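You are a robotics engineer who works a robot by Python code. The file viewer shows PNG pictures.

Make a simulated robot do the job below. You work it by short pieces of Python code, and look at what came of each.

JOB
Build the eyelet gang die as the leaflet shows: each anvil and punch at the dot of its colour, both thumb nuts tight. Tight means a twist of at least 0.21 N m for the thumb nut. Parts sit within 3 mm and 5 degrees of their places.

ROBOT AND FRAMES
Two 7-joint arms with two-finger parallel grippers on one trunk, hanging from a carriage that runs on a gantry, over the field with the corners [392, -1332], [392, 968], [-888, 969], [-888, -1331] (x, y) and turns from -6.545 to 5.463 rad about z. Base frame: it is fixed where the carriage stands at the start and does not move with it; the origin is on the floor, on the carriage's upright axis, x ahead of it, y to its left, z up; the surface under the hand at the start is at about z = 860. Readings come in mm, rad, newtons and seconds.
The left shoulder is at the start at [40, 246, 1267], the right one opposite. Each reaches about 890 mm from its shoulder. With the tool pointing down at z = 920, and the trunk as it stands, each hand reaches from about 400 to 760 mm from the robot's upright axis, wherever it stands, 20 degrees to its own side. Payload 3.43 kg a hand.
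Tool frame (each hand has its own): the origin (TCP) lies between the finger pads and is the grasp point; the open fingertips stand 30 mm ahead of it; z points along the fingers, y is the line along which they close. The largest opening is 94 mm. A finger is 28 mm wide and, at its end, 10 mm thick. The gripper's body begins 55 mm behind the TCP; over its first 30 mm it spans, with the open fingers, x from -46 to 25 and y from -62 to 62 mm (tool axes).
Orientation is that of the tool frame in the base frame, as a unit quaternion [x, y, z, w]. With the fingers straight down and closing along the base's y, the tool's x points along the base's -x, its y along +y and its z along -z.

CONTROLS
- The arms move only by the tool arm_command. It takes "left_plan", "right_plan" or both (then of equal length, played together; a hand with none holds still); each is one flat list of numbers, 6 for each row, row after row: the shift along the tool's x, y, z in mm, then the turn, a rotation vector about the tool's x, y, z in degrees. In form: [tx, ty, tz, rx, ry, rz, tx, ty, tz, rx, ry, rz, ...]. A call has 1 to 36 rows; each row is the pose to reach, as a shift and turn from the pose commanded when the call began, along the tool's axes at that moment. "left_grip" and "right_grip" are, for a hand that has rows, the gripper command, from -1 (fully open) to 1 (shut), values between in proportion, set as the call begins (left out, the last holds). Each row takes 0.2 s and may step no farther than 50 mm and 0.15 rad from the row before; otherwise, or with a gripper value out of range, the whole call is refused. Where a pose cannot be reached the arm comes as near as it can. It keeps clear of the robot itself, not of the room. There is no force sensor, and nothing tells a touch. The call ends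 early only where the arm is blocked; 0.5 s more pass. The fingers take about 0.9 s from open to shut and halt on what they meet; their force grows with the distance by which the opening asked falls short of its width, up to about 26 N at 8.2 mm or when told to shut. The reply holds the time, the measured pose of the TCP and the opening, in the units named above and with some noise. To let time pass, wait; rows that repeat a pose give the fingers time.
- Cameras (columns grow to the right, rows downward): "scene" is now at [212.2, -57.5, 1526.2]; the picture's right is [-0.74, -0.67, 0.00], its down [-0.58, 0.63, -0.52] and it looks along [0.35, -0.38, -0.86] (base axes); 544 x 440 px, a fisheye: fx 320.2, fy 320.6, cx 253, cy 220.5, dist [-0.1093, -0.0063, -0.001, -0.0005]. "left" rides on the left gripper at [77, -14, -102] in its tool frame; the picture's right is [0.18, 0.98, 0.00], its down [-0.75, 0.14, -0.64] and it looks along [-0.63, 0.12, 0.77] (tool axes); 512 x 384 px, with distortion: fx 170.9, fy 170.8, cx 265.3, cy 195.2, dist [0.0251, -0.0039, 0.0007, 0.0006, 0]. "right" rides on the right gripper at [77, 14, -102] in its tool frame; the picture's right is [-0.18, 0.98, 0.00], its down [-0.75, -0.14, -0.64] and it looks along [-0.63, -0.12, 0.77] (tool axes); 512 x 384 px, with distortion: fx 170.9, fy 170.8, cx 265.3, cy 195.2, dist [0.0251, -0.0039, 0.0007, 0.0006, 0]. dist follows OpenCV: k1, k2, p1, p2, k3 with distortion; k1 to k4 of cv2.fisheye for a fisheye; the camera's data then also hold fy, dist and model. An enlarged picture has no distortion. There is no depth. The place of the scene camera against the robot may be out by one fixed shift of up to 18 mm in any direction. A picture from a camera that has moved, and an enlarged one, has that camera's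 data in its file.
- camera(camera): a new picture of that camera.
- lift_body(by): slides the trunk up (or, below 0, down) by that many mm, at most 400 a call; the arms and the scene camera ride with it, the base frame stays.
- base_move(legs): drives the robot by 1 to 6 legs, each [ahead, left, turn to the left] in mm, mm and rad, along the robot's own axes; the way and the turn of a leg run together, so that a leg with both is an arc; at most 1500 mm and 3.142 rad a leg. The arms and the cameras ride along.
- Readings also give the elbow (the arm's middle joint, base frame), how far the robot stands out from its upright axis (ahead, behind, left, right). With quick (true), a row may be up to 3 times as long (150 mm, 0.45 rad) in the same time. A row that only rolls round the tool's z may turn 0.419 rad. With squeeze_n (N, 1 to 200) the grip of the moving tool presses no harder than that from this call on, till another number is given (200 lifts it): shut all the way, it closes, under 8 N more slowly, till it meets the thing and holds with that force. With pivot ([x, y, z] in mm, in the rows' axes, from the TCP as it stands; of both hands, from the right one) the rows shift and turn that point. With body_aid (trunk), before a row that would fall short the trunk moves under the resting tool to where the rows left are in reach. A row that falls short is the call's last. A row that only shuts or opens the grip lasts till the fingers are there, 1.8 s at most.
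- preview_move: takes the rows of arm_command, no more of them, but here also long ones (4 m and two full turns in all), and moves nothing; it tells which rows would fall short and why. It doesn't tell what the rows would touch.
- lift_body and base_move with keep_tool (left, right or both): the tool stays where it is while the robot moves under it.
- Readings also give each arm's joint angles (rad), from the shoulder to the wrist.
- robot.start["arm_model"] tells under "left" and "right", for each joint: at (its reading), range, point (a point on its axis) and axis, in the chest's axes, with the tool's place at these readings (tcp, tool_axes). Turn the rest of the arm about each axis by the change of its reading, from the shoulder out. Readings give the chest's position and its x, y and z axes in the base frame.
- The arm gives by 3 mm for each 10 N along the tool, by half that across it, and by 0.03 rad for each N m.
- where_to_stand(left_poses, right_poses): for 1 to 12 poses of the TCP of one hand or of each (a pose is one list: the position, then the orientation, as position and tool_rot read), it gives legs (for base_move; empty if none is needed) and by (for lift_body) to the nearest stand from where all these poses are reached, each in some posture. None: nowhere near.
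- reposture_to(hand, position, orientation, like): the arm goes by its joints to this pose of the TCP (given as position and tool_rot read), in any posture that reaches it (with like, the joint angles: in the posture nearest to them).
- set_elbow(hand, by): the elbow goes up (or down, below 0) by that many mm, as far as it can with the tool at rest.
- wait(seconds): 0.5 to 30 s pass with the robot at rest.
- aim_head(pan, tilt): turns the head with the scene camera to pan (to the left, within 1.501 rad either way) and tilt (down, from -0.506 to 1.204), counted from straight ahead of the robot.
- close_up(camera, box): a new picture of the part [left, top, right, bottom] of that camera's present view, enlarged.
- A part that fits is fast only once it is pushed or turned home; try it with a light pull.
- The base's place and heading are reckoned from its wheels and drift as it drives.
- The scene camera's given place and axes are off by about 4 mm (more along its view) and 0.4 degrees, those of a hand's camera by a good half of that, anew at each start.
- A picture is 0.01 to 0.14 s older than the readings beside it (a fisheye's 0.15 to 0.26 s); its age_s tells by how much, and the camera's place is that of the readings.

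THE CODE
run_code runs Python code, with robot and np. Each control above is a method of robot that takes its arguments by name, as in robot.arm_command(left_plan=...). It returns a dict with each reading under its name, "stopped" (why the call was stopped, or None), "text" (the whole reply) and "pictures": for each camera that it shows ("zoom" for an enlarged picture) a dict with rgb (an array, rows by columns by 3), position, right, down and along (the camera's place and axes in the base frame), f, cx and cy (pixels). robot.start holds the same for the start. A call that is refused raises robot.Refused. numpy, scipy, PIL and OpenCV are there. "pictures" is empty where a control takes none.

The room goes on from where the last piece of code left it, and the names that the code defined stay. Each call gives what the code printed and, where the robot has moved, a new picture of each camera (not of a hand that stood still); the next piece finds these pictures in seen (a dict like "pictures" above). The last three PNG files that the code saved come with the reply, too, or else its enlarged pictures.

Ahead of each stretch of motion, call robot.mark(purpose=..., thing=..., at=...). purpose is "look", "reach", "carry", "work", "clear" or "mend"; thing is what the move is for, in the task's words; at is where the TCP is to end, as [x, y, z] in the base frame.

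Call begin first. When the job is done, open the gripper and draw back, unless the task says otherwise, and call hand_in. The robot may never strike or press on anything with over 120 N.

Request:
begin()

```text
The code runs in /workdir/runs/start0.
time: 0.0
left_position: [315.2, -61.6, 1193.5]
left_tool_rot: [0.0, 1.0, 0.001, 0.0]
left_width: 93.9
left_joint angles: [2.405, 0.058, -1.738, 1.941, -1.11, 0.728, -2.724]
left_elbow: [274.7, 236.0, 1517.9]
right_position: [352.8, -476.7, 1128.1]
right_tool_rot: [-0.001, 1.0, 0.0, 0.0]
right_width: 93.9
right_joint angles: [0.0, 1.984, 0.103, 2.051, -1.459, 0.41, 2.096]
right_elbow: [69.7, -553.4, 1403.6]
trunk travel left (down, up): [-500.0, 281.0]
robot x, y, heading: [-0.5, -1.2, -0.001]
stands out: [404.0, 94.0, 311.0, 637.0]
chest position: [-0.4, 0.6, 1266.8]
chest axes: [[1.0, 0.0, 0.0], [0.0, 1.0, 0.0], [0.0, 0.0, 1.0]]
head pan, tilt: [-0.833, 1.03]
at 0 s; pictures: scene, right, left
```

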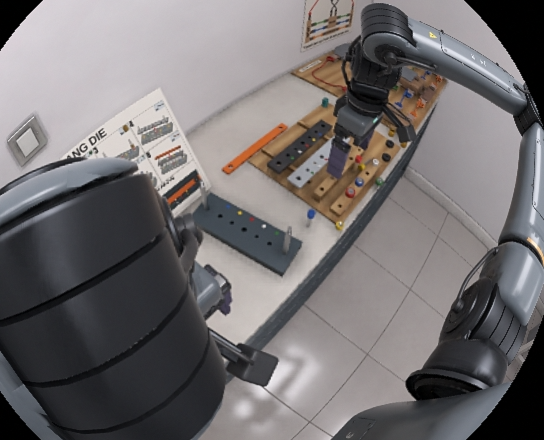

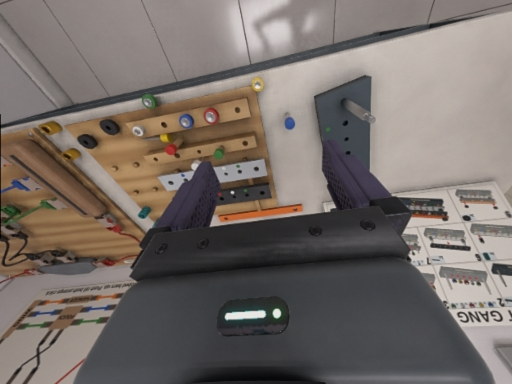

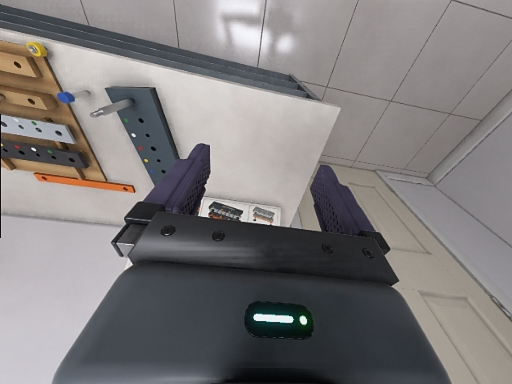

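```python
import json
print(robot.start.keys())
print(robot.start['text'] if 'text' in robot.start else '')
print(json.dumps(robot.start['arm_model'],default=lambda o:o.tolist()))
for k,v in robot.start['pictures'].items():
    print(k,{a:b for a,b in v.items() if a!='rgb'})
r=robot.close_up(camera='scene',box=[60,80,220,220])
r=robot.close_up(camera='scene',box=[180,170,320,290])
r=robot.close_up(camera='scene',box=[220,90,400,240])
print({a:b for a,b in r['pictures']['zoom'].items() if a!='rgb'}, r['pictures']['zoom']['rgb'].shape, r['text'])
```

```text
dict_keys(['stopped', 'text', 'time', 'left_position', 'left_tool_rot', 'left_width', 'left_joint angles', 'left_elbow', 'right_position', 'right_tool_rot', 'right_width', 'right_joint angles', 'right_elbow', 'trunk travel left (down, up)', 'robot x, y, heading', 'stands out', 'chest position', 'chest axes', 'head pan, tilt', 'pictures', 'arm_model'])
time: 0.0
left_position: [315.2, -61.6, 1193.5]
left_tool_rot: [0.0, 1.0, 0.001, 0.0]
left_width: 93.9
left_joint angles: [2.405, 0.058, -1.738, 1.941, -1.11, 0.728, -2.724]
left_elbow: [274.7, 236.0, 1517.9]
right_position: [352.8, -476.7, 1128.1]
right_tool_rot: [-0.001, 1.0, 0.0, 0.0]
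right_width: 93.9
right_joint angles: [0.0, 1.984, 0.103, 2.051, -1.459, 0.41, 2.096]
right_elbow: [69.7, -553.4, 1403.6]
trunk travel left (down, up): [-500.0, 281.0]
robot x, y, heading: [-0.5, -1.2, -0.001]
stands out: [404.0, 94.0, 311.0, 637.0]
chest position: [-0.4, 0.6, 1266.8]
chest axes: [[1.0, 0.0, 0.0], [0.0, 1.0, 0.0], [0.0, 0.0, 1.0]]
head pan, tilt: [-0.833, 1.03]
{"left": {"at": [2.40559, 0.05777, -1.73748, 1.94098, -1.1102, 0.72728, -2.72498], "range": [[-1.15192, 2.96706], [-0.40143, 2.56563], [-2.56563, 2.56563], [0.03491, 2.51327], [-1.46608, 1.46608], [-2.00713, 2.00713], [-3.00197, 3.00197]], "point": [[40.0, 173.2, 0.0], [40.0, 246.2, 0.0], [108.1, 252.1, 75.2], [272.1, 235.0, 248.5], [267.4, -40.2, 175.3], [314.9, -61.2, 116.9], [314.9, -61.2, 61.9]], "axis": [[0.0, -1.0, 0.0], [-0.7411, 0.0, 0.6714], [-0.6702, -0.0578, -0.7399], [0.7244, 0.1657, -0.6692], [-0.6832, 0.3023, -0.6647], [0.4046, 0.9145, 0.0001], [0.0001, -0.0002, 1.0]], "slides": [false, false, false, false, false, false, false], "tcp": [314.9, -61.1, -73.1], "tool_axes": [[-1.0, -0.0001, 0.0001], [-0.0001, 1.0, 0.0002], [-0.0001, 0.0002, -1.0]]}, "right": {"at": [-0.00087, 1.98392, 0.10332, 2.05129, -1.45875, 0.41068, 2.09701], "range": [[-1.15192, 2.96706], [-0.40143, 2.56563], [-2.56563, 2.56563], [0.03491, 2.51327], [-1.46608, 1.46608], [-2.00713, 2.00713], [-3.00197, 3.00197]], "point": [[40.0, -173.2, 0.0], [40.0, -246.2, 0.0], [40.0, -339.3, 40.8], [71.2, -555.2, 139.0], [335.2, -449.8, 122.4], [350.9, -476.8, 50.8], [350.9, -476.8, -4.2]], "axis": [[0.0, -1.0, 0.0], [-1.0, 0.0, 0.0008], [0.0003, -0.9159, 0.4015], [-0.1023, 0.3994, 0.9111], [0.4601, -0.793, 0.3993], [0.865, 0.5018, -0.0001], [0.0, -0.0002, -1.0]], "slides": [false, false, false, false, false, false, false], "tcp":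 [350.9, -476.8, -139.2], "tool_axes": [[-1.0, 0.0005, 0.0], [0.0005, 1.0, -0.0002], [0.0, -0.0002, -1.0]]}}
scene {'position': array([ 212.2,  -57.5, 1526.2]), 'right': array([-0.74  , -0.6726,  0.    ]), 'down': array([-0.5765,  0.6343, -0.515 ]), 'along': array([ 0.3464, -0.3811, -0.8572]), 'f': 320.2, 'cx': 253.0, 'cy': 220.5, 'fy': 320.6, 'dist': array([-0.1093, -0.0063, -0.001 , -0.0005]), 'model': 'fisheye', 'age_s': 0.231}
right {'position': array([ 273.6, -462.4, 1230.5]), 'right': array([1.837e-01, 9.830e-01, 4.000e-04]), 'down': array([ 0.7533, -0.141 ,  0.6423]), 'along': array([ 0.6314, -0.1176, -0.7665]), 'f': 170.9, 'cx': 265.3, 'cy': 195.2, 'fy': 170.8, 'dist': array([ 0.0251, -0.0039,  0.0007,  0.0006,  0.    ]), 'model': 'radial', 'age_s': 0.107}
left {'position': array([ 236.6,  -75.8, 1295. ]), 'right': array([-1.851e-01,  9.827e-01, -3.000e-04]), 'down': array([0.7541, 0.1423, 0.6412]), 'along': array([ 0.6301,  0.1184, -0.7673]), 'f': 170.9, 'cx': 265.3, 'cy': 195.2, 'fy': 170.8, 'dist': array([ 0.0251, -0.0039,  0.0007,  0.0006,  0.    ]), 'model': 'radial', 'age_s': 0.126}
{'position': array([ 212.2,  -57.5, 1526.2]), 'right': array([-0.74  , -0.6726,  0.    ]), 'down': array([-0.5765,  0.6343, -0.515 ]), 'along': array([ 0.3464, -0.3811, -0.8572]), 'f': 807.9, 'cx': 90.4, 'cy': 445.4, 'age_s': 0.231} (544, 544, 3) 2.52 times; it has an f, cx and cy of its own
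at 0 s; pictures: 002_zoom.png, 003_zoom.png, 004_zoom.png
```

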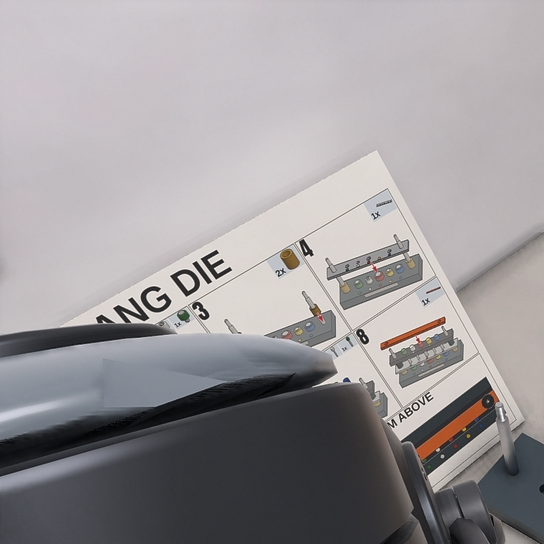

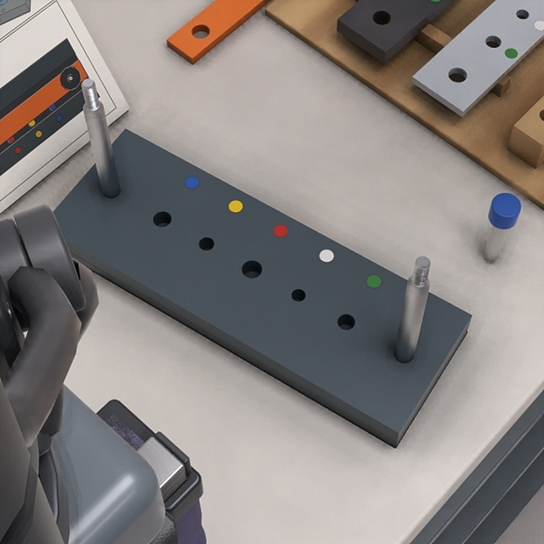

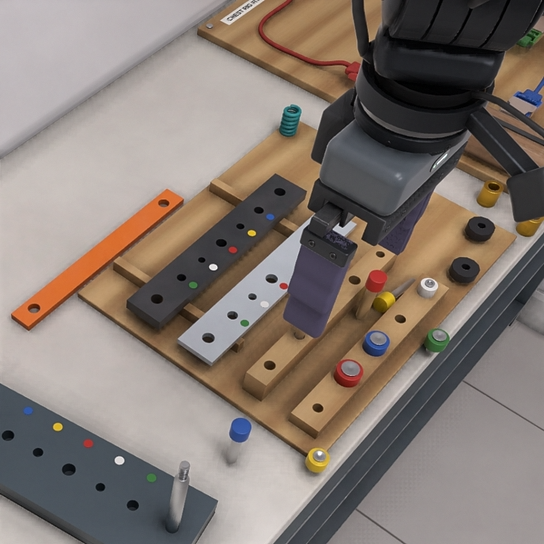

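```python
r=robot.close_up(camera='right',box=[385,180,512,330])
r=robot.close_up(camera='right',box=[30,70,290,230])
r=robot.close_up(camera='left',box=[0,30,200,200])
```

```text
at 0 s; pictures: 005_zoom.png, 006_zoom.png, 007_zoom.png
```

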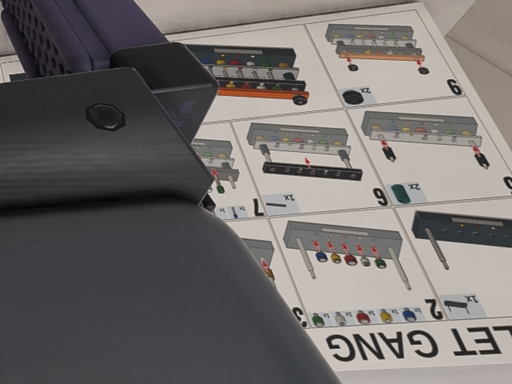

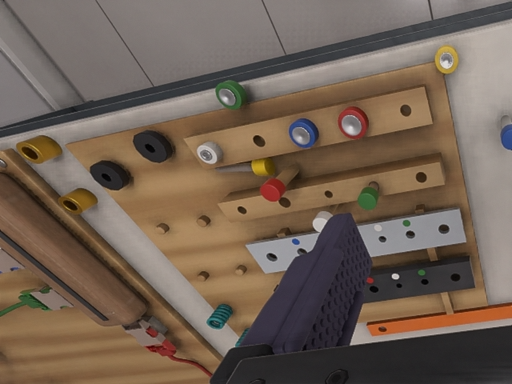

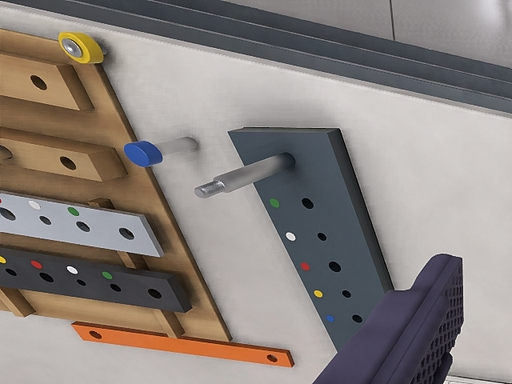

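```python
import cv2, os
from PIL import Image
from scipy.spatial.transform import Rotation as R
np.set_printoptions(precision=1,suppress=True,linewidth=160)
def ray(p,u,v):
    fx=p['f']; fy=p.get('fy',fx)
    if 'dist' in p and p['dist'] is not None:
        K=np.array([[fx,0,p['cx']],[0,fy,p['cy']],[0,0,1.]])
        pt=np.array([[[u,v]]],float)
        if p['model']=='fisheye':
            x,y=cv2.fisheye.undistortPoints(pt,K,np.array(p['dist'],float))[0,0]
        else:
            x,y=cv2.undistortPoints(pt,K,np.array(p['dist'],float))[0,0]
    else:
        x=(u-p['cx'])/fx; y=(v-p['cy'])/fy
    d=x*np.array(p['right'])+y*np.array(p['down'])+np.array(p['along'])
    return np.array(p['position'],float), d/np.linalg.norm(d)
def onz(p,u,v,z):
    o,d=ray(p,u,v); return o+d*(z-o[2])/d[2]
def proj(p,X):
    X=np.atleast_2d(np.array(X,float))-np.array(p['position'])
    c=np.stack([X@np.array(p['right']),X@np.array(p['down']),X@np.array(p['along'])],1)
    fx=p['f']; fy=p.get('fy',fx)
    K=np.array([[fx,0,p['cx']],[0,fy,p['cy']],[0,0,1.]])
    if 'dist' in p:
        if p['model']=='fisheye':
            uv=cv2.fisheye.projectPoints(c[:,None,:],np.zeros(3),np.zeros(3),K,np.array(p['dist'],float))[0][:,0]
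        else:
            uv=cv2.projectPoints(c,np.zeros(3),np.zeros(3),K,np.array(p['dist'],float))[0][:,0]
    else:
        uv=np.stack([c[:,0]/c[:,2]*fx+p['cx'],c[:,1]/c[:,2]*fy+p['cy']],1)
    return uv if len(uv)>1 else uv[0]
def tri(*obs):
    A=np.zeros((3,3)); b=np.zeros(3); rs=[]
    for p,u,v in obs:
        o,d=ray(p,u,v); M=np.eye(3)-np.outer(d,d); A+=M; b+=M@o; rs.append((o,M))
    X=np.linalg.solve(A,b)
    return X,[round(float(np.linalg.norm(M@(X-o))),1) for o,M in rs]
S0=robot.start['pictures']
s=S0['scene']; rr=S0['right']; l=S0['left']
print('blue punch head',tri((s,311,213),(rr,290,123),(l,64,97)))
print('near post top',tri((s,289,228),(rr,373,119),(l,93,114)))
print('yellow anvil',tri((s,339,224),(rr,258,85),(l,36,48)))
for n,(u,v) in dict(base_c1=(213,194),base_c2=(302,241),base_c3=(283,273),or1=(223,168),or2=(284,124),trayc=(337,222),trayc2=(246,161),trayc3=(411,143),leaf=(212,186),edge1=(243,345),edge2=(411,160)).items():
    print(n,onz(s,u,v,860))
print(os.listdir('.'))
```

```text
blue punch head (array([ 375.6, -436.2,  917.8]), [4.1, 1.3, 3.0])
near post top (array([ 367.5, -334.2,  990.2]), [3.8, 1.3, 3.0])
yellow anvil (array([ 314.5, -482.5,  877.1]), [2.9, 1.8, 2.2])
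base_c1 [ 611.4 -343.2  860. ]
base_c2 [ 357.7 -389.8  860. ]
base_c3 [ 339.4 -297.4  860. ]
or1 [ 655.  -422.4  860. ]
or2 [ 646.6 -680.   860. ]
trayc [ 323.2 -491.5  860. ]
trayc2 [ 625.5 -483.2  860. ]
trayc3 [ 289.8 -943.9  860. ]
leaf [ 632.3 -359.4  860. ]
edge1 [ 293.4 -115.8  860. ]
edge2 [ 258.  -862.9  860. ]
['now.json', '.link', '.new', '.mark', '.shown', 'printed.txt', 'pics']
at 0 s; pictures: none, as the robot has not moved
```

```python
from scipy.spatial.transform import Slerp
import pickle
last=robot.start
CMD={h:[np.array(last[h+'_position'],float),R.from_quat([0,1,0,0])] for h in ('left','right')}
def meas(h,r=None):
    r=r or last
    return np.array(r[h+'_position'],float),R.from_quat(r[h+'_tool_rot'])
def down(yaw=0.0):
    # fingers down; yaw in degrees about base z (0: camera on the robot's side, closing along y)
    return R.from_euler('z',yaw,degrees=True)*R.from_quat([0,1,0,0])
def torows(h,poses):
    p0,r0=CMD[h]; out=[]
    for p,r in poses:
        out+=list(r0.inv().apply(np.array(p,float)-p0))+list((r0.inv()*r).as_rotvec(degrees=True))
    return [float(x) for x in out]
def path(h,vias,step=42,astep=0.13,blend=40,ease=True,start=None):
    # vias: list of (pos,rot); rounded corners, eased ends
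    P=[start or tuple(CMD[h])]+[(np.array(p,float),r) for p,r in vias]
    pts=[];ts=[]
    seg=[max(np.linalg.norm(P[i+1][0]-P[i][0]),(P[i][1].inv()*P[i+1][1]).magnitude()*step/astep,1e-6) for i in range(len(P)-1)]
    cum=np.concatenate([[0],np.cumsum(seg)])
    sl=Slerp(cum,R.concatenate([p[1] for p in P]))
    PP=np.array([p[0] for p in P])
    lin=lambda s:np.array([np.interp(s,cum,PP[:,k]) for k in range(3)])
    def pos(s):
        for i in range(1,len(P)-1):
            b=min(blend,seg[i-1]*0.5,seg[i]*0.5)
            if abs(s-cum[i])<b:
                t=(s-cum[i]+b)/(2*b)
                return (1-t)**2*lin(cum[i]-b)+2*t*(1-t)*PP[i]+t*t*lin(cum[i]+b)
        return lin(s)
    L=cum[-1]
    n=max(1,int(np.ceil(L/step)))
    if ease and L>step*0.8:
        n=int(np.ceil(L/step+1.0)); w=np.ones(n); w[0]=0.55; w[-1]=0.45
    else: w=np.ones(n)
    ss=np.cumsum(w)/w.sum()*L
    return [(pos(s),sl(min(s,L))) for s in ss]
def show(r,h=None):
    for k in ([h] if h else ['left','right']):
        p,q=meas(k,r)
        print(k,'pos',p,'err',p-CMD[k][0],'roterr',np.round((q*CMD[k][1].inv()).as_rotvec(degrees=True),2).tolist(),'w',r[k+'_width'],'j',r[k+'_joint angles'])
    print('t',r['time'],'stopped',r['stopped'],'chest',r['chest position'])
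def run(h,poses,grip=None,quiet=False,**kw):
    global last
    a={h+'_plan':torows(h,poses)}
    if grip is not None: a[h+'_grip']=float(grip)
    r=robot.arm_command(**a,**kw); last=r
    CMD[h]=[np.array(poses[-1][0],float),poses[-1][1]]
    if r['stopped']:
        print('STOPPED',r['text']); CMD[h]=list(meas(h,r))
    if not quiet: show(r,h)
    return r
def prev(h,poses):
    r=robot.preview_move(**{h+'_plan':torows(h,poses)}); print(r['text']); return r
pl=path('left',[([340,300,1170],down(0))])
print(len(pl)); r=prev('left',pl)
print(r.keys())
```

```text
10
left hand would fall short: row 7, 8, 9, 10 (row 7: joint 1, 3, 7 at its end (1 is at the shoulder); short by 27.0 mm and 0.0 rad; another posture of the arm reaches the last pose; with body_aid the robot looks for a place from which the rows are in reach)
dict_keys(['stopped', 'text', 'left hand would fall short', 'pictures'])
at 0 s; pictures: scene
```

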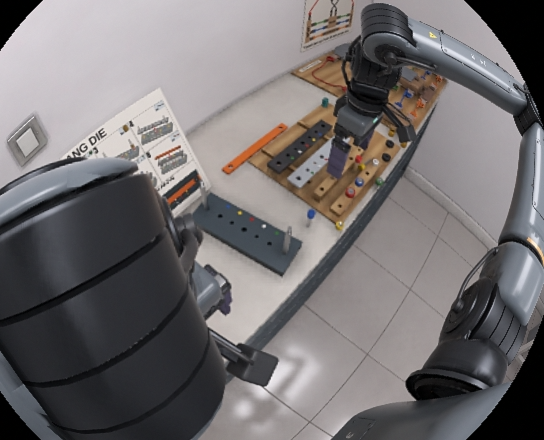

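```python
from scipy.optimize import least_squares
AM=robot.start['arm_model']
def fk(h,q,full=False):
    m=AM[h]; Rm=R.identity(); t=np.zeros(3); pts=[]
    for i in range(7):
        ax=np.array(m['axis'][i],float); ax/=np.linalg.norm(ax); pt=np.array(m['point'][i],float)
        pts.append(Rm.apply(pt)+t)
        Ri=R.from_rotvec(ax*(q[i]-m['at'][i]))
        t=t+Rm.apply(pt-Ri.apply(pt)); Rm=Rm*Ri
    p=Rm.apply(m['tcp'])+t; ro=Rm*R.from_matrix(np.array(m['tool_axes']).T)
    return (p,ro,np.array(pts)) if full else (p,ro)
def ik(h,p,ro,q0,chest=(0,0,1266.8),w=0.5):
    rg=np.array(AM[h]['range']); p=np.array(p,float)-np.array(chest)
    q0=np.clip(q0,rg[:,0]+.02,rg[:,1]-.02)
    def f(q):
        a,b=fk(h,q); return np.concatenate([a-p,200*(b*ro.inv()).as_rotvec(),w*(q-q0)])
    s=least_squares(f,q0,bounds=(rg[:,0]+.01,rg[:,1]-.01))
    return s.x,np.linalg.norm(s.fun[:6])
q=[0,1.984,-0.103,2.051,1.459,0.41,-2.096]
p,ro,pts=fk('left',q,True); print(p,ro.as_quat(),pts)
for tgt in ([340,300,1170],[400,330,1130],[380,400,1130]):
  for q0 in (q,[0.3,1.2,-0.5,1.9,1.0,0.6,-1.5],[1.2,1.0,-1.0,2,0.3,1,-2.3]):
    qq,e=ik('left',tgt,down(0),q0); print(tgt,np.round(qq,2).tolist(),round(e,2),fk('left',qq,True)[2][3])
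```

```text
[351.2 300.3 263.9] [-0.   0.4 -0.9  0. ] [[ 40.  173.2   0. ]
 [ 40.  246.2   0. ]
 [ 40.  339.3  40.8]
 [ 71.2 557.7 133.1]
 [335.3 474.4  66.7]
 [351.  440.  135.1]
 [351.  399.5 172.4]]
[340, 300, 1170] [-0.09, 2.56, 0.45, 2.5, -0.85, 0.56, -2.99] 70.85 [ 94.4 422.3 286. ]
[340, 300, 1170] [-0.6, 2.56, 0.14, 1.62, 1.46, 2.0, -1.57] 156.71 [226.7 430.  217.1]
[340, 300, 1170] [-0.09, 2.56, 0.45, 2.5, -0.85, 0.56, -2.99] 70.85 [ 94.4 422.3 286. ]
[400, 330, 1130] [-0.3, 2.56, 0.41, 2.38, -0.88, 0.35, -2.99] 94.8 [154.2 423.1 267.2]
[400, 330, 1130] [-0.88, 2.56, 0.18, 1.31, 1.46, 2.0, -1.73] 147.5 [279.3 428.9 158.5]
[400, 330, 1130] [-0.3, 2.56, 0.41, 2.38, -0.88, 0.35, -2.99] 94.8 [154.2 423.1 267.2]
[380, 400, 1130] [-0.77, 2.56, -0.21, 1.28, 1.46, 1.8, -2.11] 145.7 [256.3 439.  178.3]
[380, 400, 1130] [-0.77, 2.56, -0.21, 1.28, 1.46, 1.8, -2.11] 145.7 [256.3 439.  178.3]
[380, 400, 1130] [-0.54, 2.56, -0.5, 1.57, 0.81, 1.34, -2.99] 151.48 [204.9 445.9 220.6]
at 0 s; pictures: none, as the robot has not moved
```

```python
q=[0,1.984,0.103,2.051,-1.459,0.41,2.096]
print(fk('left',q)[0],fk('left',q)[1].as_quat().round(2).tolist())
rng=np.random.default_rng(0)
def sols(h,p,ro,n=25,chest=(0,0,1266.8)):
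    rg=np.array(AM[h]['range']); out=[]
    for i in range(n):
        q0=rng.uniform(rg[:,0],rg[:,1])
        qq,e=ik(h,p,ro,q0,chest,w=0.05)
        if e<1: out.append((np.min(np.minimum(qq-rg[:,0],rg[:,1]-qq)),qq,fk(h,qq,True)[2][3]+np.array(chest)))
    out.sort(key=lambda a:-a[0]); return out
for m,qq,el in sols('left',[380,330,1150],down(0),40): print(round(m,2),np.round(qq,2).tolist(),el)
```

```text
[ 351.1  477.1 -139. ] [-0.0, -1.0, -0.0, -0.0]
0.21 [-0.36, 2.24, 0.56, 2.2, -1.25, 0.55, 2.6] [ 143.9  501.6 1466.1]
0.19 [-0.25, 2.37, 0.37, 2.22, -1.05, 0.6, 2.64] [ 131.2  473.9 1502.6]
0.19 [-0.25, 2.38, 0.37, 2.22, -1.05, 0.6, 2.64] [ 130.9  473.  1503.5]
0.11 [-0.21, 2.45, 0.28, 2.22, -0.94, 0.62, 2.66] [ 125.4  455.  1521.4]
0.08 [-0.48, 2.16, 0.73, 2.19, -1.39, 0.51, 2.58] [ 154.6  516.8 1438.2]
0.04 [-0.51, 2.14, 0.78, 2.19, -1.42, 0.5, 2.57] [ 157.8  520.3 1430.3]
0.01 [-0.18, 2.55, 0.18, 2.23, -0.79, 0.65, 2.7] [ 120.1  429.6 1541.9]
0.01 [2.76, 0.91, -2.56, 2.2, -1.27, 0.54, 2.6] [ 145.4  504.2 1462. ]
0.01 [-0.17, 2.56, 0.18, 2.23, -0.79, 0.65, 2.7] [ 120.   428.8 1542.5]
0.01 [-0.17, 2.56, 0.18, 2.23, -0.79, 0.65, 2.7] [ 120.   428.8 1542.5]
0.01 [2.76, 0.91, -2.56, 2.2, -1.27, 0.54, 2.6] [ 145.4  504.2 1462. ]
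0.01 [2.59, 1.02, -2.31, 2.18, -1.46, 0.49, 2.57] [ 160.8  523.3 1422.8]
at 0 s; pictures: none, as the robot has not moved
```

```python
for n,(u,v,z) in dict(sp1=(49,128,885),sp2=(70,155,885),nut1=(88,141,885),nut2=(109,127,885),green=(149,101,885),white=(138,131,900),blue=(186,121,900),red=(211,116,900),spring1=(144,213,890),ypunch=(166,138,880),redp=(170,150,930),greenp=(218,153,930),whitep=(196,167,930)).items():
    print(n,onz(rr,u,v,z))
for n,(u,v,z) in dict(spring=(325,102,890),post2=(203,182,990),post1=(289,228,990),b1=(273,165,890),b2=(325,125,890),g1=(294,182,890),leafTR=(160,88,1100)).items():
    print(n,onz(s,u,v,z))
print('leaflet TL in right cam',onz(rr,500,186,860))
z1=robot.close_up(camera='scene',box=[300,60,400,160])
z1=robot.close_up(camera='scene',box=[330,130,420,220])
```

```text
sp1 [ 313.3 -896.7  885. ]
sp2 [ 369.  -908.8  885. ]
nut1 [ 348.7 -845.6  885. ]
nut2 [ 331.5 -782.9  885. ]
green [ 304.1 -679.2  885. ]
white [ 344.9 -721.4  900. ]
blue [ 343.9 -623.7  900. ]
red [ 343.9 -575.3  900. ]
spring1 [ 555.3 -862.   890. ]
ypunch [ 372.1 -690.2  880. ]
redp [ 380.2 -663.   930. ]
greenp [ 401.9 -577.5  930. ]
whitep [ 422.8 -631.7  930. ]
spring [ 601.9 -845.   890. ]
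post2 [ 573. -295.  990.]
post1 [ 365.9 -330.3  990. ]
b1 [ 544.8 -501.7  890. ]
b2 [ 535.3 -740.5  890. ]
g1 [ 468.9 -494.4  890. ]
leafTR [ 808.5 -373.9 1100. ]
leaflet TL in right cam [660.3  90.8 860. ]
at 0 s; pictures: 010_zoom.png, 011_zoom.png
```

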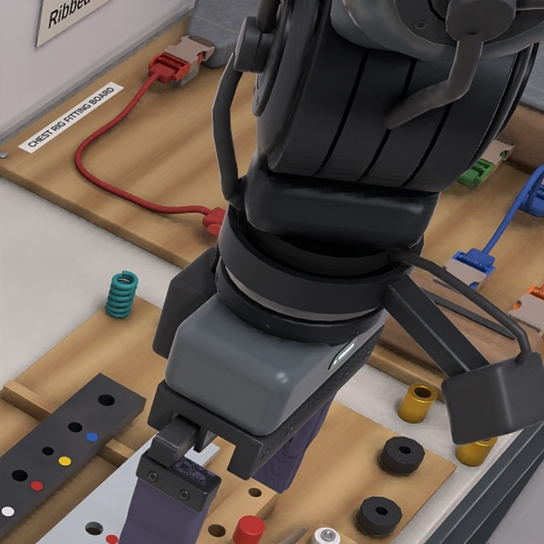

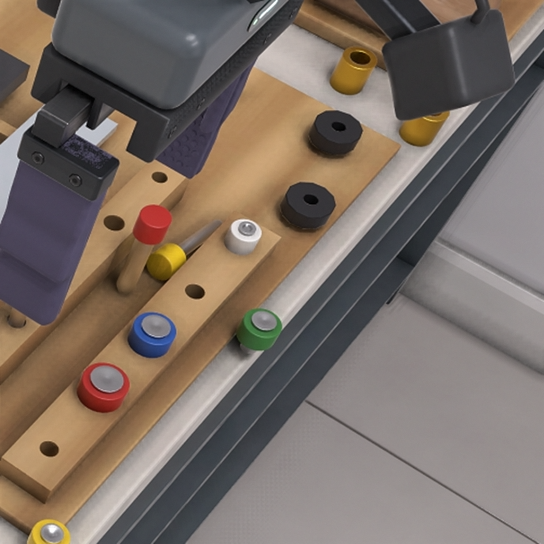

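```python
need=[([400,-325,915],10),([540,-300,915],10),([366,-330,1060],10),([573,-295,1060],10),([573,-295,1060],-80),([573,-295,1060],100),([366,-330,1060],-80),([366,-330,1060],100),
 ([314,-482,900],0),([304,-680,900],0),([313,-897,900],0),([369,-908,900],0),([590,-850,900],0),([540,-620,910],-92),([465,-620,910],-92),([650,-550,890],-92),([375,-436,940],0),([380,-660,940],-90),([345,-620,920],-90)]
qr=np.array(last['right_joint angles'])
def best(h,p,ro,ch,q0):
    rg=np.array(AM[h]['range']); mid=rg.mean(1); half=(rg[:,1]-rg[:,0])/2
    pp=np.array(p,float)-np.array(ch)
    def f(q):
        a,b=fk(h,q); return np.concatenate([a-pp,200*(b*ro.inv()).as_rotvec(),2*((q-mid)/half)**5])
    s=least_squares(f,np.clip(q0,rg[:,0]+.05,rg[:,1]-.05),bounds=(rg[:,0],rg[:,1]),max_nfev=60)
    m=np.minimum(s.x-rg[:,0],rg[:,1]-s.x)
    return s.x,np.linalg.norm(s.fun[:6]),m.min(),m.argmin()+1
for ch in [(-80,-350,1267),(-130,-350,1267),(-130,-350,1200),(-130,-420,1200),(-130,-280,1200)]:
    out=[]
    for p,y in need:
        q0=qr.copy(); q0[6]=1.5-np.radians(y)
        qq,e,m,j=best('right',p,down(y),ch,q0); out.append('%s%.2f/j%d'%('X' if e>1.5 else '',m,j))
    print(ch,out)
```

```text
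(-80, -350, 1267) ['X0.00/j1', 'X0.00/j2', 'X0.00/j1', 'X0.00/j1', 'X0.00/j1', 'X0.00/j2', 'X0.00/j1', 'X0.00/j1', 'X0.00/j2', '0.14/j1', '0.22/j5', '0.25/j5', 'X0.00/j1', 'X0.00/j1', 'X0.00/j6', 'X0.00/j1', 'X0.00/j1', 'X0.00/j5', 'X0.00/j6']
(-130, -350, 1267) ['X0.00/j2', 'X0.00/j2', 'X0.00/j1', 'X0.00/j2', 'X0.00/j1', 'X0.00/j2', 'X0.00/j1', 'X0.00/j1', 'X0.00/j1', '0.08/j1', '0.24/j5', '0.26/j5', 'X0.00/j1', 'X0.00/j1', 'X0.00/j1', 'X0.00/j1', 'X0.00/j1', 'X0.00/j6', 'X0.00/j6']
(-130, -350, 1200) ['X0.00/j1', 'X0.00/j2', 'X0.00/j1', 'X0.00/j1', 'X0.00/j1', 'X0.00/j2', 'X0.00/j1', 'X0.00/j1', 'X0.00/j2', '0.23/j1', '0.40/j1', '0.21/j1', 'X0.00/j1', 'X0.00/j1', 'X0.00/j1', 'X0.00/j1', 'X0.00/j1', 'X0.00/j1', 'X0.00/j6']
(-130, -420, 1200) ['X0.00/j1', 'X0.00/j2', 'X0.00/j1', 'X0.00/j2', 'X0.00/j2', 'X0.00/j2', 'X0.00/j1', 'X0.00/j1', 'X0.00/j2', '0.12/j1', '0.38/j1', '0.22/j1', 'X0.00/j1', 'X0.00/j1', 'X0.00/j1', 'X0.00/j1', 'X0.00/j1', 'X0.00/j1', 'X0.00/j6']
(-130, -280, 1200) ['X0.00/j1', 'X0.00/j1', 'X0.00/j2', 'X0.00/j1', 'X0.00/j1', 'X0.00/j1', 'X0.00/j1', 'X0.00/j1', '0.02/j1', '0.33/j1', '0.36/j1', '0.14/j1', 'X0.00/j1', 'X0.00/j1', 'X0.00/j1', 'X0.00/j1', 'X0.00/j1', 'X0.00/j1', 'X0.00/j5']
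at 0 s; pictures: none, as the robot has not moved
```

```python
# fast numpy FK
def mkfk(h):
    m=AM[h]; ax=np.array(m['axis'],float); ax/=np.linalg.norm(ax,axis=1)[:,None]; pt=np.array(m['point'],float); at=np.array(m['at'])
    Ks=[np.array([[0,-a[2],a[1]],[a[2],0,-a[0]],[-a[1],a[0],0]]) for a in ax]; K2=[k@k for k in Ks]
    T=np.array(m['tool_axes']).T; tcp=np.array(m['tcp'],float)
    def f(q):
        Rm=np.eye(3); t=np.zeros(3); P=[];A=[]
        for i in range(7):
            P.append(Rm@pt[i]+t); A.append(Rm@ax[i]); d=q[i]-at[i]
            Ri=np.eye(3)+np.sin(d)*Ks[i]+(1-np.cos(d))*K2[i]
            t=t+Rm@(pt[i]-Ri@pt[i]); Rm=Rm@Ri
        return Rm@tcp+t,Rm@T,np.array(P),np.array(A)
    return f
FK={h:mkfk(h) for h in ('left','right')}
def best(h,p,ro,ch,q0,wl=2):
    rg=np.array(AM[h]['range']); mid=rg.mean(1); half=(rg[:,1]-rg[:,0])/2
    pp=np.array(p,float)-np.array(ch); Rt=ro.as_matrix()
    def f(q):
        a,b,_,_=FK[h](q); return np.concatenate([a-pp,200*cv2.Rodrigues(b@Rt.T)[0].ravel(),wl*((q-mid)/half)**5])
    def J(q):
        a,b,P,A=FK[h](q); return np.vstack([np.cross(A,a-P).T,200*A.T,np.diag(wl*5*((q-mid)/half)**4/half)])
    s=least_squares(f,np.clip(q0,rg[:,0]+.05,rg[:,1]-.05),jac=J,bounds=(rg[:,0],rg[:,1]),max_nfev=60)
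    m=np.minimum(s.x-rg[:,0],rg[:,1]-s.x)
    return s.x,np.linalg.norm(s.fun[:6]),m.min(),m.argmin()+1
def gbest(h,p,ro,ch,n=12,all=False):
    rg=np.array(AM[h]['range']); o=[]
    for i in range(n):
        qq,e,m,j=best(h,p,ro,ch,rng.uniform(rg[:,0],rg[:,1]))
        o.append((e>1.5,-m if e<1.5 else e,qq,e,m,j))
    o.sort(key=lambda a:a[:2])
    return [a[2:] for a in o] if all else o[0][2:]
ch=(-80,-350,1267)
for p,y in need:
    qq,e,m,j=gbest('right',p,down(y),ch)
    print(p,y,round(e,1),round(m,2),j,np.round(qq,2).tolist(),FK['right'](qq)[2][3])
```

```text
[400, -325, 915] 10 0.0 0.22 7 [1.63, 0.03, -1.93, 1.4, -1.22, 0.12, 2.78] [ 379.6 -226.7    7.8]
[540, -300, 915] 10 0.0 0.07 2 [1.11, -0.33, -0.22, 0.39, -0.93, -1.5, 1.14] [ 339.2 -130.2 -113.2]
[366, -330, 1060] 10 0.0 0.03 7 [1.99, 0.09, -1.91, 1.68, -1.23, 0.39, 2.98] [ 354.4 -247.9  130.2]
[573, -295, 1060] 10 0.0 0.02 2 [1.39, -0.39, 0.03, 0.27, -0.75, -1.71, 0.95] [ 354.8 -119.6  -25.2]
[573, -295, 1060] -80 0.0 0.01 2 [1.38, -0.39, 0.03, 0.29, -0.75, -1.72, 2.51] [ 354.3 -119.1  -28.4]
[573, -295, 1060] 100 0.0 0.02 2 [1.39, -0.39, 0.03, 0.27, -0.75, -1.71, -0.62] [ 354.8 -119.5  -25.2]
[366, -330, 1060] -80 0.0 0.39 5 [2.09, 0.06, -2.03, 1.7, -1.08, 0.46, -1.68] [ 341.2 -237.7  158.1]
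[366, -330, 1060] 100 0.0 0.38 5 [2.09, 0.06, -2.03, 1.7, -1.08, 0.46, 1.47] [ 341.4 -237.8  157.8]
[314, -482, 900] 0 8.4 0.0 3 [2.06, 0.16, -2.57, 2.06, -0.6, 0.07, -3.0] [ 349.9 -283.   135.7]
[304, -680, 900] 0 0.0 0.25 5 [1.66, 1.11, -2.03, 2.06, -1.22, -0.14, 2.49] [ 217.3 -536.6    2.2]
[313, -897, 900] 0 0.0 0.37 1 [-0.79, 2.05, 0.07, 1.71, -0.76, 0.24, 2.02] [ 174.6 -545.4   90.3]
[369, -908, 900] 0 0.0 0.25 5 [1.63, 1.23, -1.99, 1.39, -1.22, 0.08, 1.74] [ 179.4 -556.6   -4.4]
[590, -850, 900] 0 0.1 0.25 4 [1.14, 0.35, 0.16, 0.29, -0.0, -1.45, -0.38] [ 340.4 -367.3 -104.2]
[540, -620, 910] -92 0.0 0.33 5 [1.65, 0.41, -2.14, 1.04, -1.14, 0.33, -2.43] [ 361.3 -357.9    9.5]
[465, -620, 910] -92 0.0 0.32 5 [1.7, 0.63, -2.08, 1.47, -1.15, 0.14, -2.26] [ 329.5 -423.7   21.1]
[650, -550, 890] -92 10.0 0.15 4 [1.21, -0.06, -0.02, 0.18, -0.0, -1.36, 1.67] [ 367.3 -224.3  -90.3]
[375, -436, 940] 0 0.0 0.04 7 [1.71, 0.37, -1.94, 1.77, -1.23, 0.06, 2.96] [ 365.1 -340.9   33. ]
[380, -660, 940] -90 0.0 0.27 5 [1.83, 0.9, -2.12, 1.86, -1.2, 0.06, -2.22] [ 268.  -495.2   42.5]
[345, -620, 920] -90 0.0 0.29 5 [1.76, 0.87, -2.09, 1.98, -1.18, -0.03, -2.07] [ 277.7 -487.9   29.8]
at 0 s; pictures: none, as the robot has not moved
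```

```python
pts=[[400,-325,912],[540,-300,912],[366,-330,1060],[573,-295,1060],[573,-295,915],[314,-482,895],[314,-482,1000],[304,-680,895],[313,-897,895],[369,-908,895],[600,-850,895],[540,-620,910],[650,-550,890],[650,-550,1060],[375,-436,940],[380,-660,1040]]
def evalstand(x,y,hd,z,verbose=False):
    Rb=R.from_euler('z',hd,degrees=True); out=[]
    for p in pts:
        pl=Rb.inv().apply(np.array(p)-[x,y,0])
        qq,e,m,j=best('right',pl,down(150),(0,0,z),np.array([1.7,0.5,-2.0,1.5,-1.1,0.1,0]))
        rg=np.array(AM['right']['range']); mm=np.minimum(qq-rg[:,0],rg[:,1]-qq)[:6]
        out.append(mm.min() if e<1 else -e/100)
        if verbose: print(p,round(e,1),np.round(qq,2).tolist(),FK['right'](qq)[2][3])
    return np.array(out)
res=[]
for x in (-60,-20,20,60):
  for y in (-280,-350,-420):
    for hd in (0,):
      for z in (1150,1210,1267):
        o=evalstand(x,y,hd,z); res.append((o.min(),o.mean(),x,y,hd,z,o.argmin()))
res.sort(reverse=True)
for a in res[:12]: print(np.round(a,2).tolist())
evalstand(*res[0][2:6],verbose=True)
```

```text
[0.06, 0.26, 20.0, -350.0, 0.0, 1267.0, 6.0]
[0.04, 0.22, -20.0, -350.0, 0.0, 1210.0, 13.0]
[0.04, 0.25, -20.0, -350.0, 0.0, 1267.0, 4.0]
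[0.02, 0.26, 20.0, -350.0, 0.0, 1210.0, 6.0]
[0.01, 0.21, 60.0, -420.0, 0.0, 1267.0, 7.0]
[-0.01, 0.26, 20.0, -280.0, 0.0, 1267.0, 6.0]
[-0.03, 0.23, 20.0, -350.0, 0.0, 1150.0, 7.0]
[-0.07, 0.2, -20.0, -350.0, 0.0, 1150.0, 13.0]
[-0.07, 0.18, 20.0, -420.0, 0.0, 1210.0, 3.0]
[-0.08, 0.24, 20.0, -280.0, 0.0, 1210.0, 6.0]
[-0.08, 0.21, -20.0, -280.0, 0.0, 1210.0, 10.0]
[-0.1, 0.18, -20.0, -280.0, 0.0, 1150.0, 10.0]
[400, -325, 912] 0.0 [1.73, 0.04, -2.03, 1.79, -1.1, 0.06, 0.69] [ 377.5 -230.5   40.2]
[540, -300, 912] 0.0 [1.65, -0.12, -2.04, 1.14, -1.16, 0.27, 0.25] [ 373.2 -178.2   12.3]
[366, -330, 1060] 0.0 [2.15, 0.09, -1.94, 2.04, -1.04, 0.38, 0.9] [ 330.5 -247.8  177.2]
[573, -295, 1060] 0.0 [1.98, -0.19, -2.15, 1.09, -1.16, 0.65, 0.25] [ 347.4 -157.   115.6]
[573, -295, 915] 0.0 [1.62, -0.2, -2.07, 0.92, -1.18, 0.35, 0.13] [ 366.6 -150.9    2.1]
[314, -482, 895] 0.0 [1.67, 0.5, -2.1, 2.3, -1.15, -0.24, 0.68] [ 350.7 -384.    14.8]
[314, -482, 1000] 0.0 [2.01, 0.52, -2.04, 2.45, -1.13, 0.07, 0.81] [ 324.4 -390.3  118.8]
[304, -680, 895] 0.0 [1.57, 1.31, -2.0, 2.35, -1.25, -0.3, -0.05] [ 154.3 -566.4  -13.7]
[313, -897, 895] 0.0 [0.22, 1.76, -0.75, 1.93, -1.02, -0.01, -0.78] [  53.4 -583.1   45.7]
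[369, -908, 895] 0.0 [1.29, 1.54, -1.62, 1.72, -1.25, -0.06, -0.87] [  80.7 -583.8  -13.2]
[600, -850, 895] 0.0 [1.56, 0.75, -2.05, 0.84, -1.19, 0.31, -0.89] [ 307.  -456.4  -16.8]
[540, -620, 910] 0.0 [1.7, 0.69, -2.06, 1.58, -1.16, 0.09, -0.16] [ 318.5 -440.7   20.3]
[650, -550, 890] 0.0 [1.57, 0.25, -2.07, 0.89, -1.17, 0.31, -0.34] [ 375.2 -302.2  -16.1]
[650, -550, 1060] 0.0 [1.96, 0.25, -2.26, 1.09, -1.22, 0.6, -0.24] [ 356.4 -307.   109.5]
[375, -436, 940] 0.0 [1.82, 0.36, -2.06, 2.13, -1.11, -0.0, 0.66] [ 359.7 -341.    67.7]
[380, -660, 1040] 0.0 [2.28, 1.08, -2.28, 2.3, -1.32, 0.2, 0.09] [ 190.5 -533.4  103. ]
at 0 s; pictures: none, as the robot has not moved
```

```python
def frame(z,xhint):
    z=np.array(z,float); z/=np.linalg.norm(z); x=np.array(xhint,float); x-=z*(x@z); x/=np.linalg.norm(x)
    return R.from_matrix(np.stack([x,np.cross(z,x),z],1))
def handcam(h,p,ro):
    sg=1 if h=='right' else -1
    return dict(position=np.array(p)+ro.apply([77,14*sg,-102]),right=ro.apply([-0.1837*sg,0.983,0]),down=ro.apply([-0.7533,-0.141*sg,-0.6423]),along=ro.apply([-0.6314,-0.1176*sg,0.7665]),f=170.9,fy=170.8,cx=265.3,cy=195.2,dist=np.array([0.0251,-0.0039,0.0007,0.0006,0]),model='radial')
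ql=np.array(last['left_joint angles'])
diepts=np.array([[361,5,885],[568,40,885],[361,5,990],[568,40,990]])
for name,p,ro in [('top20',[440,270,1010],frame([0.1,-0.94,-0.34],[0,0,1])),('top35',[440,240,1040],frame([0.1,-0.82,-0.57],[0,0,1])),('under45',[440,230,1070],frame([0.1,-0.707,-0.707],[0,0,-1])),('under55',[440,230,1070],frame([0.1,-0.57,-0.82],[0,0,-1])),
   ('back',[440,250,1060],frame([0.0,-0.7,-0.7],[-1,0,0])),('front',[400,250,1060],frame([0.3,-0.7,-0.7],[1,0,0]))]:
    c=handcam('left',p,ro)
    print(name,c['position'],proj(c,diepts).round().tolist())
    for qq,e,m,j in gbest('left',p,ro,(0,0,1267),n=10,all=True)[:3]: print('   ',round(e,1),round(m,2),j,np.round(qq,2).tolist(),FK['left'](qq)[2][3])
    qq,e,m,j=best('left',p,ro,(0,0,1267),ql); print('  near',round(e,1),round(m,2),j,np.round(qq,2).tolist())
```

```text
top20 [ 446.5  341.  1117. ] [[310.0, 128.0], [212.0, 112.0], [336.0, 75.0], [204.0, 47.0]]
    0.0 0.68 4 [1.17, 1.39, -1.57, 1.83, -0.43, 0.84, -2.3] [126.  573.4 -35.8]
    0.0 0.68 4 [1.17, 1.39, -1.57, 1.83, -0.43, 0.84, -2.3] [126.  573.4 -35.8]
    0.0 0.67 7 [1.02, 1.38, -1.38, 1.83, -0.49, 0.84, -2.33] [123.4 573.  -44.2]
  near 0.0 0.68 4 [1.17, 1.39, -1.57, 1.83, -0.43, 0.84, -2.3]
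top35 [ 449.   281.6 1161.3] [[317.0, 114.0], [211.0, 96.0], [349.0, 62.0], [197.0, 29.0]]
    0.0 0.53 4 [1.16, 1.35, -1.29, 1.99, -0.78, 0.56, -2.24] [137.2 570.5 -33.3]
    0.0 0.52 4 [1.3, 1.36, -1.46, 1.99, -0.73, 0.57, -2.22] [138.1 571.1 -23.8]
    0.0 0.52 4 [1.3, 1.36, -1.46, 1.99, -0.73, 0.57, -2.22] [138.1 571.1 -23.8]
  near 0.0 0.52 4 [1.3, 1.36, -1.46, 1.99, -0.73, 0.57, -2.22]
under45 [ 408.4  353.4 1087.1] [[209.0, 100.0], [311.0, 120.0], [201.0, 152.0], [305.0, 168.0]]
    0.0 0.46 4 [1.5, 1.31, -1.49, 2.06, -0.93, 0.46, 1.04] [157.  565.6  -6. ]
    0.0 0.46 4 [1.5, 1.31, -1.49, 2.06, -0.93, 0.46, 1.04] [157.  565.6  -5.9]
    0.0 0.46 4 [1.5, 1.31, -1.49, 2.06, -0.93, 0.46, 1.04] [157.  565.6  -5.9]
  near 212.1 0.0 5 [1.94, 0.19, -2.57, 2.51, -1.47, -1.55, -3.0]
under55 [ 405.2  347.5 1108.9] [[205.0, 125.0], [300.0, 143.0], [195.0, 171.0], [298.0, 187.0]]
    0.0 0.43 4 [1.74, 1.24, -1.69, 2.08, -1.03, 0.37, 1.14] [178.8 556.2  20. ]
    0.0 0.39 4 [-0.64, 2.14, 0.44, 2.12, -0.49, 0.47, 1.3] [178.2 524.4 138.7]
    0.0 0.39 4 [-0.64, 2.14, 0.44, 2.12, -0.49, 0.47, 1.3] [178.2 524.4 138.7]
  near 208.5 0.0 4 [1.99, 0.11, -2.57, 2.51, -1.47, -1.35, -3.0]
back [ 363.   312.2 1142. ] [[245.0, 44.0], [245.0, 159.0], [185.0, 28.0], [206.0, 171.0]]
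    0.0 0.45 5 [1.52, 1.28, -1.53, 1.95, -1.02, 0.57, 2.4] [167.2 561.7  -5.1]
    0.0 0.45 5 [1.52, 1.28, -1.53, 1.95, -1.02, 0.57, 2.4] [167.3 561.7  -5.1]
    0.0 0.4 7 [-0.74, 2.04, 0.46, 2.0, -0.46, 0.69, 2.61] [173.1 541.9 103. ]
  near 115.9 0.0 3 [2.42, 0.96, -2.57, 2.12, -0.5, 0.48, -3.0]
front [ 444.1  344.7 1134.9] [[276.0, 162.0], [287.0, 52.0], [314.0, 176.0], [344.0, 45.0]]
    0.0 0.23 4 [0.12, 1.46, -0.13, 2.28, -0.88, 0.25, -0.65] [ 75.9 582.4 -37.6]
    0.0 0.23 4 [0.12, 1.46, -0.13, 2.28, -0.88, 0.25, -0.65] [ 75.9 582.4 -37.6]
    0.0 0.23 4 [0.17, 1.49, -0.21, 2.29, -0.84, 0.26, -0.64] [ 75.9 583.4 -27.3]
  near 309.8 0.0 2 [2.24, -0.4, -2.57, 2.51, -1.47, -1.22, -3.0]
at 0 s; pictures: none, as the robot has not moved
```

```python
LP=(np.array([440,265,1025.]),frame([0.1,-0.906,-0.42],[0,0,1]))
print(proj(handcam('left',*LP),diepts))
pl=path('left',[LP],step=45,astep=0.135); print(len(pl)); r=robot.preview_move(left_plan=torows('left',pl)); print(r['text'])
```

```text
[[311.6 123.3]
 [212.2 107.6]
 [338.5  71.3]
 [203.7  43.2]]
16
every row is in reach
at 0 s; pictures: scene
```

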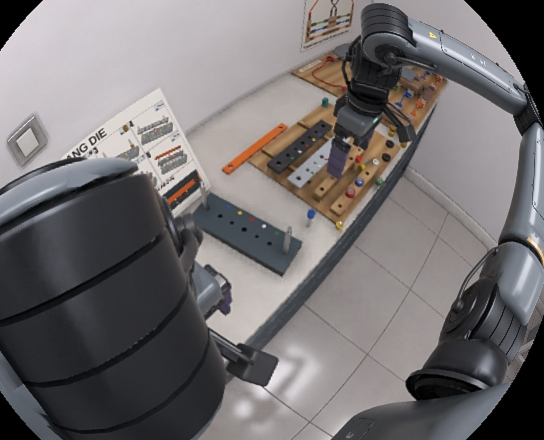

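```python
robot.mark(purpose='look',thing='leaflet',at=[440,265,1025])
r=run('left',pl)
print(r['pictures'].keys())
```

```text
left pos [ 442.7  264.9 1026. ] err [ 2.7 -0.1  1. ] roterr [0.13, 0.02, 0.04] w 93.9 j [1.599, 1.386, -1.95, 1.89, -0.436, 0.782, -2.238]
t 3.7 stopped None chest [0.9, -0.8, 1264.1]
dict_keys([])
at 4 s; pictures: scene, left
```

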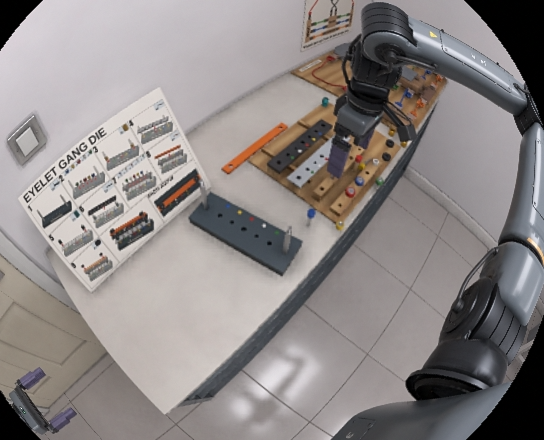

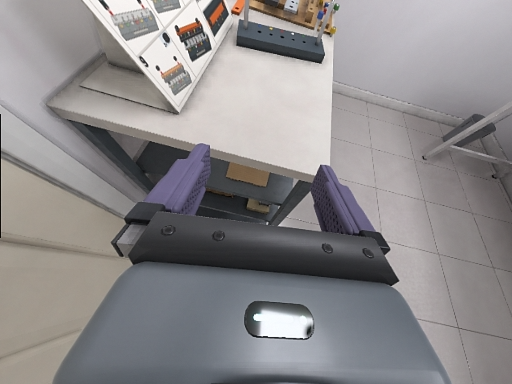

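```python
S1=dict(seen)
def zoom(cam,box):
    return robot.close_up(camera=cam,box=[int(round(b)) for b in box])['pictures']['zoom']
def save(name,im):
    Image.fromarray(np.ascontiguousarray(im).astype(np.uint8)).save(name)
s1=seen['scene']
BL=onz(s1,91,292,862); BR=onz(s1,212,186,862); print(BL,BR)
ex=(BR-BL)/np.linalg.norm(BR-BL)
# top corner: lies in the plane through BL perpendicular to ex
o,d=ray(s1,18,197); t=((BL-o)@ex)/(d@ex); TL=o+t*d; print(TL)
ey=(BL-TL); Hh=np.linalg.norm(ey); ey/=Hh; Ww=np.linalg.norm(BR-BL); print(Ww,Hh)
zs=[]
for cx in (55,115,175):
    for cy in (125,185,250):
        zs.append(zoom('scene',[cx-42,cy-42,cx+42,cy+42]))
def mosaic(zs,O,ex,ey,W,H,ppm):
    gx,gy=np.meshgrid(np.arange(int(W*ppm))/ppm,np.arange(int(H*ppm))/ppm)
    X=O+gx[...,None]*ex+gy[...,None]*ey
    out=np.zeros(gx.shape+(3,),np.uint8); bestd=np.full(gx.shape,-1e9)
    for z in zs:
        uv=proj(z,X.reshape(-1,3)).reshape(gx.shape+(2,)).astype(np.float32)
        h,w=z['rgb'].shape[:2]
        dd=np.minimum(np.minimum(uv[...,0],w-uv[...,0]),np.minimum(uv[...,1],h-uv[...,1]))
        im=cv2.remap(z['rgb'],uv[...,0],uv[...,1],cv2.INTER_CUBIC)
        m=(dd>bestd)&(dd>0); out[m]=im[m]; bestd[m]=dd[m]
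    return out
LF=mosaic(zs,TL,ex,ey,Ww,Hh,4)
save('leaf.png',LF); print(LF.shape)
```

```text
[635.8  64.1 862. ] [ 630.1 -357.9  862. ]
[ 796.4   62.  1117.3]
422.06123199308405 301.61148276774526
(1206, 1688, 3)
at 4 s; pictures: leaf.png
```

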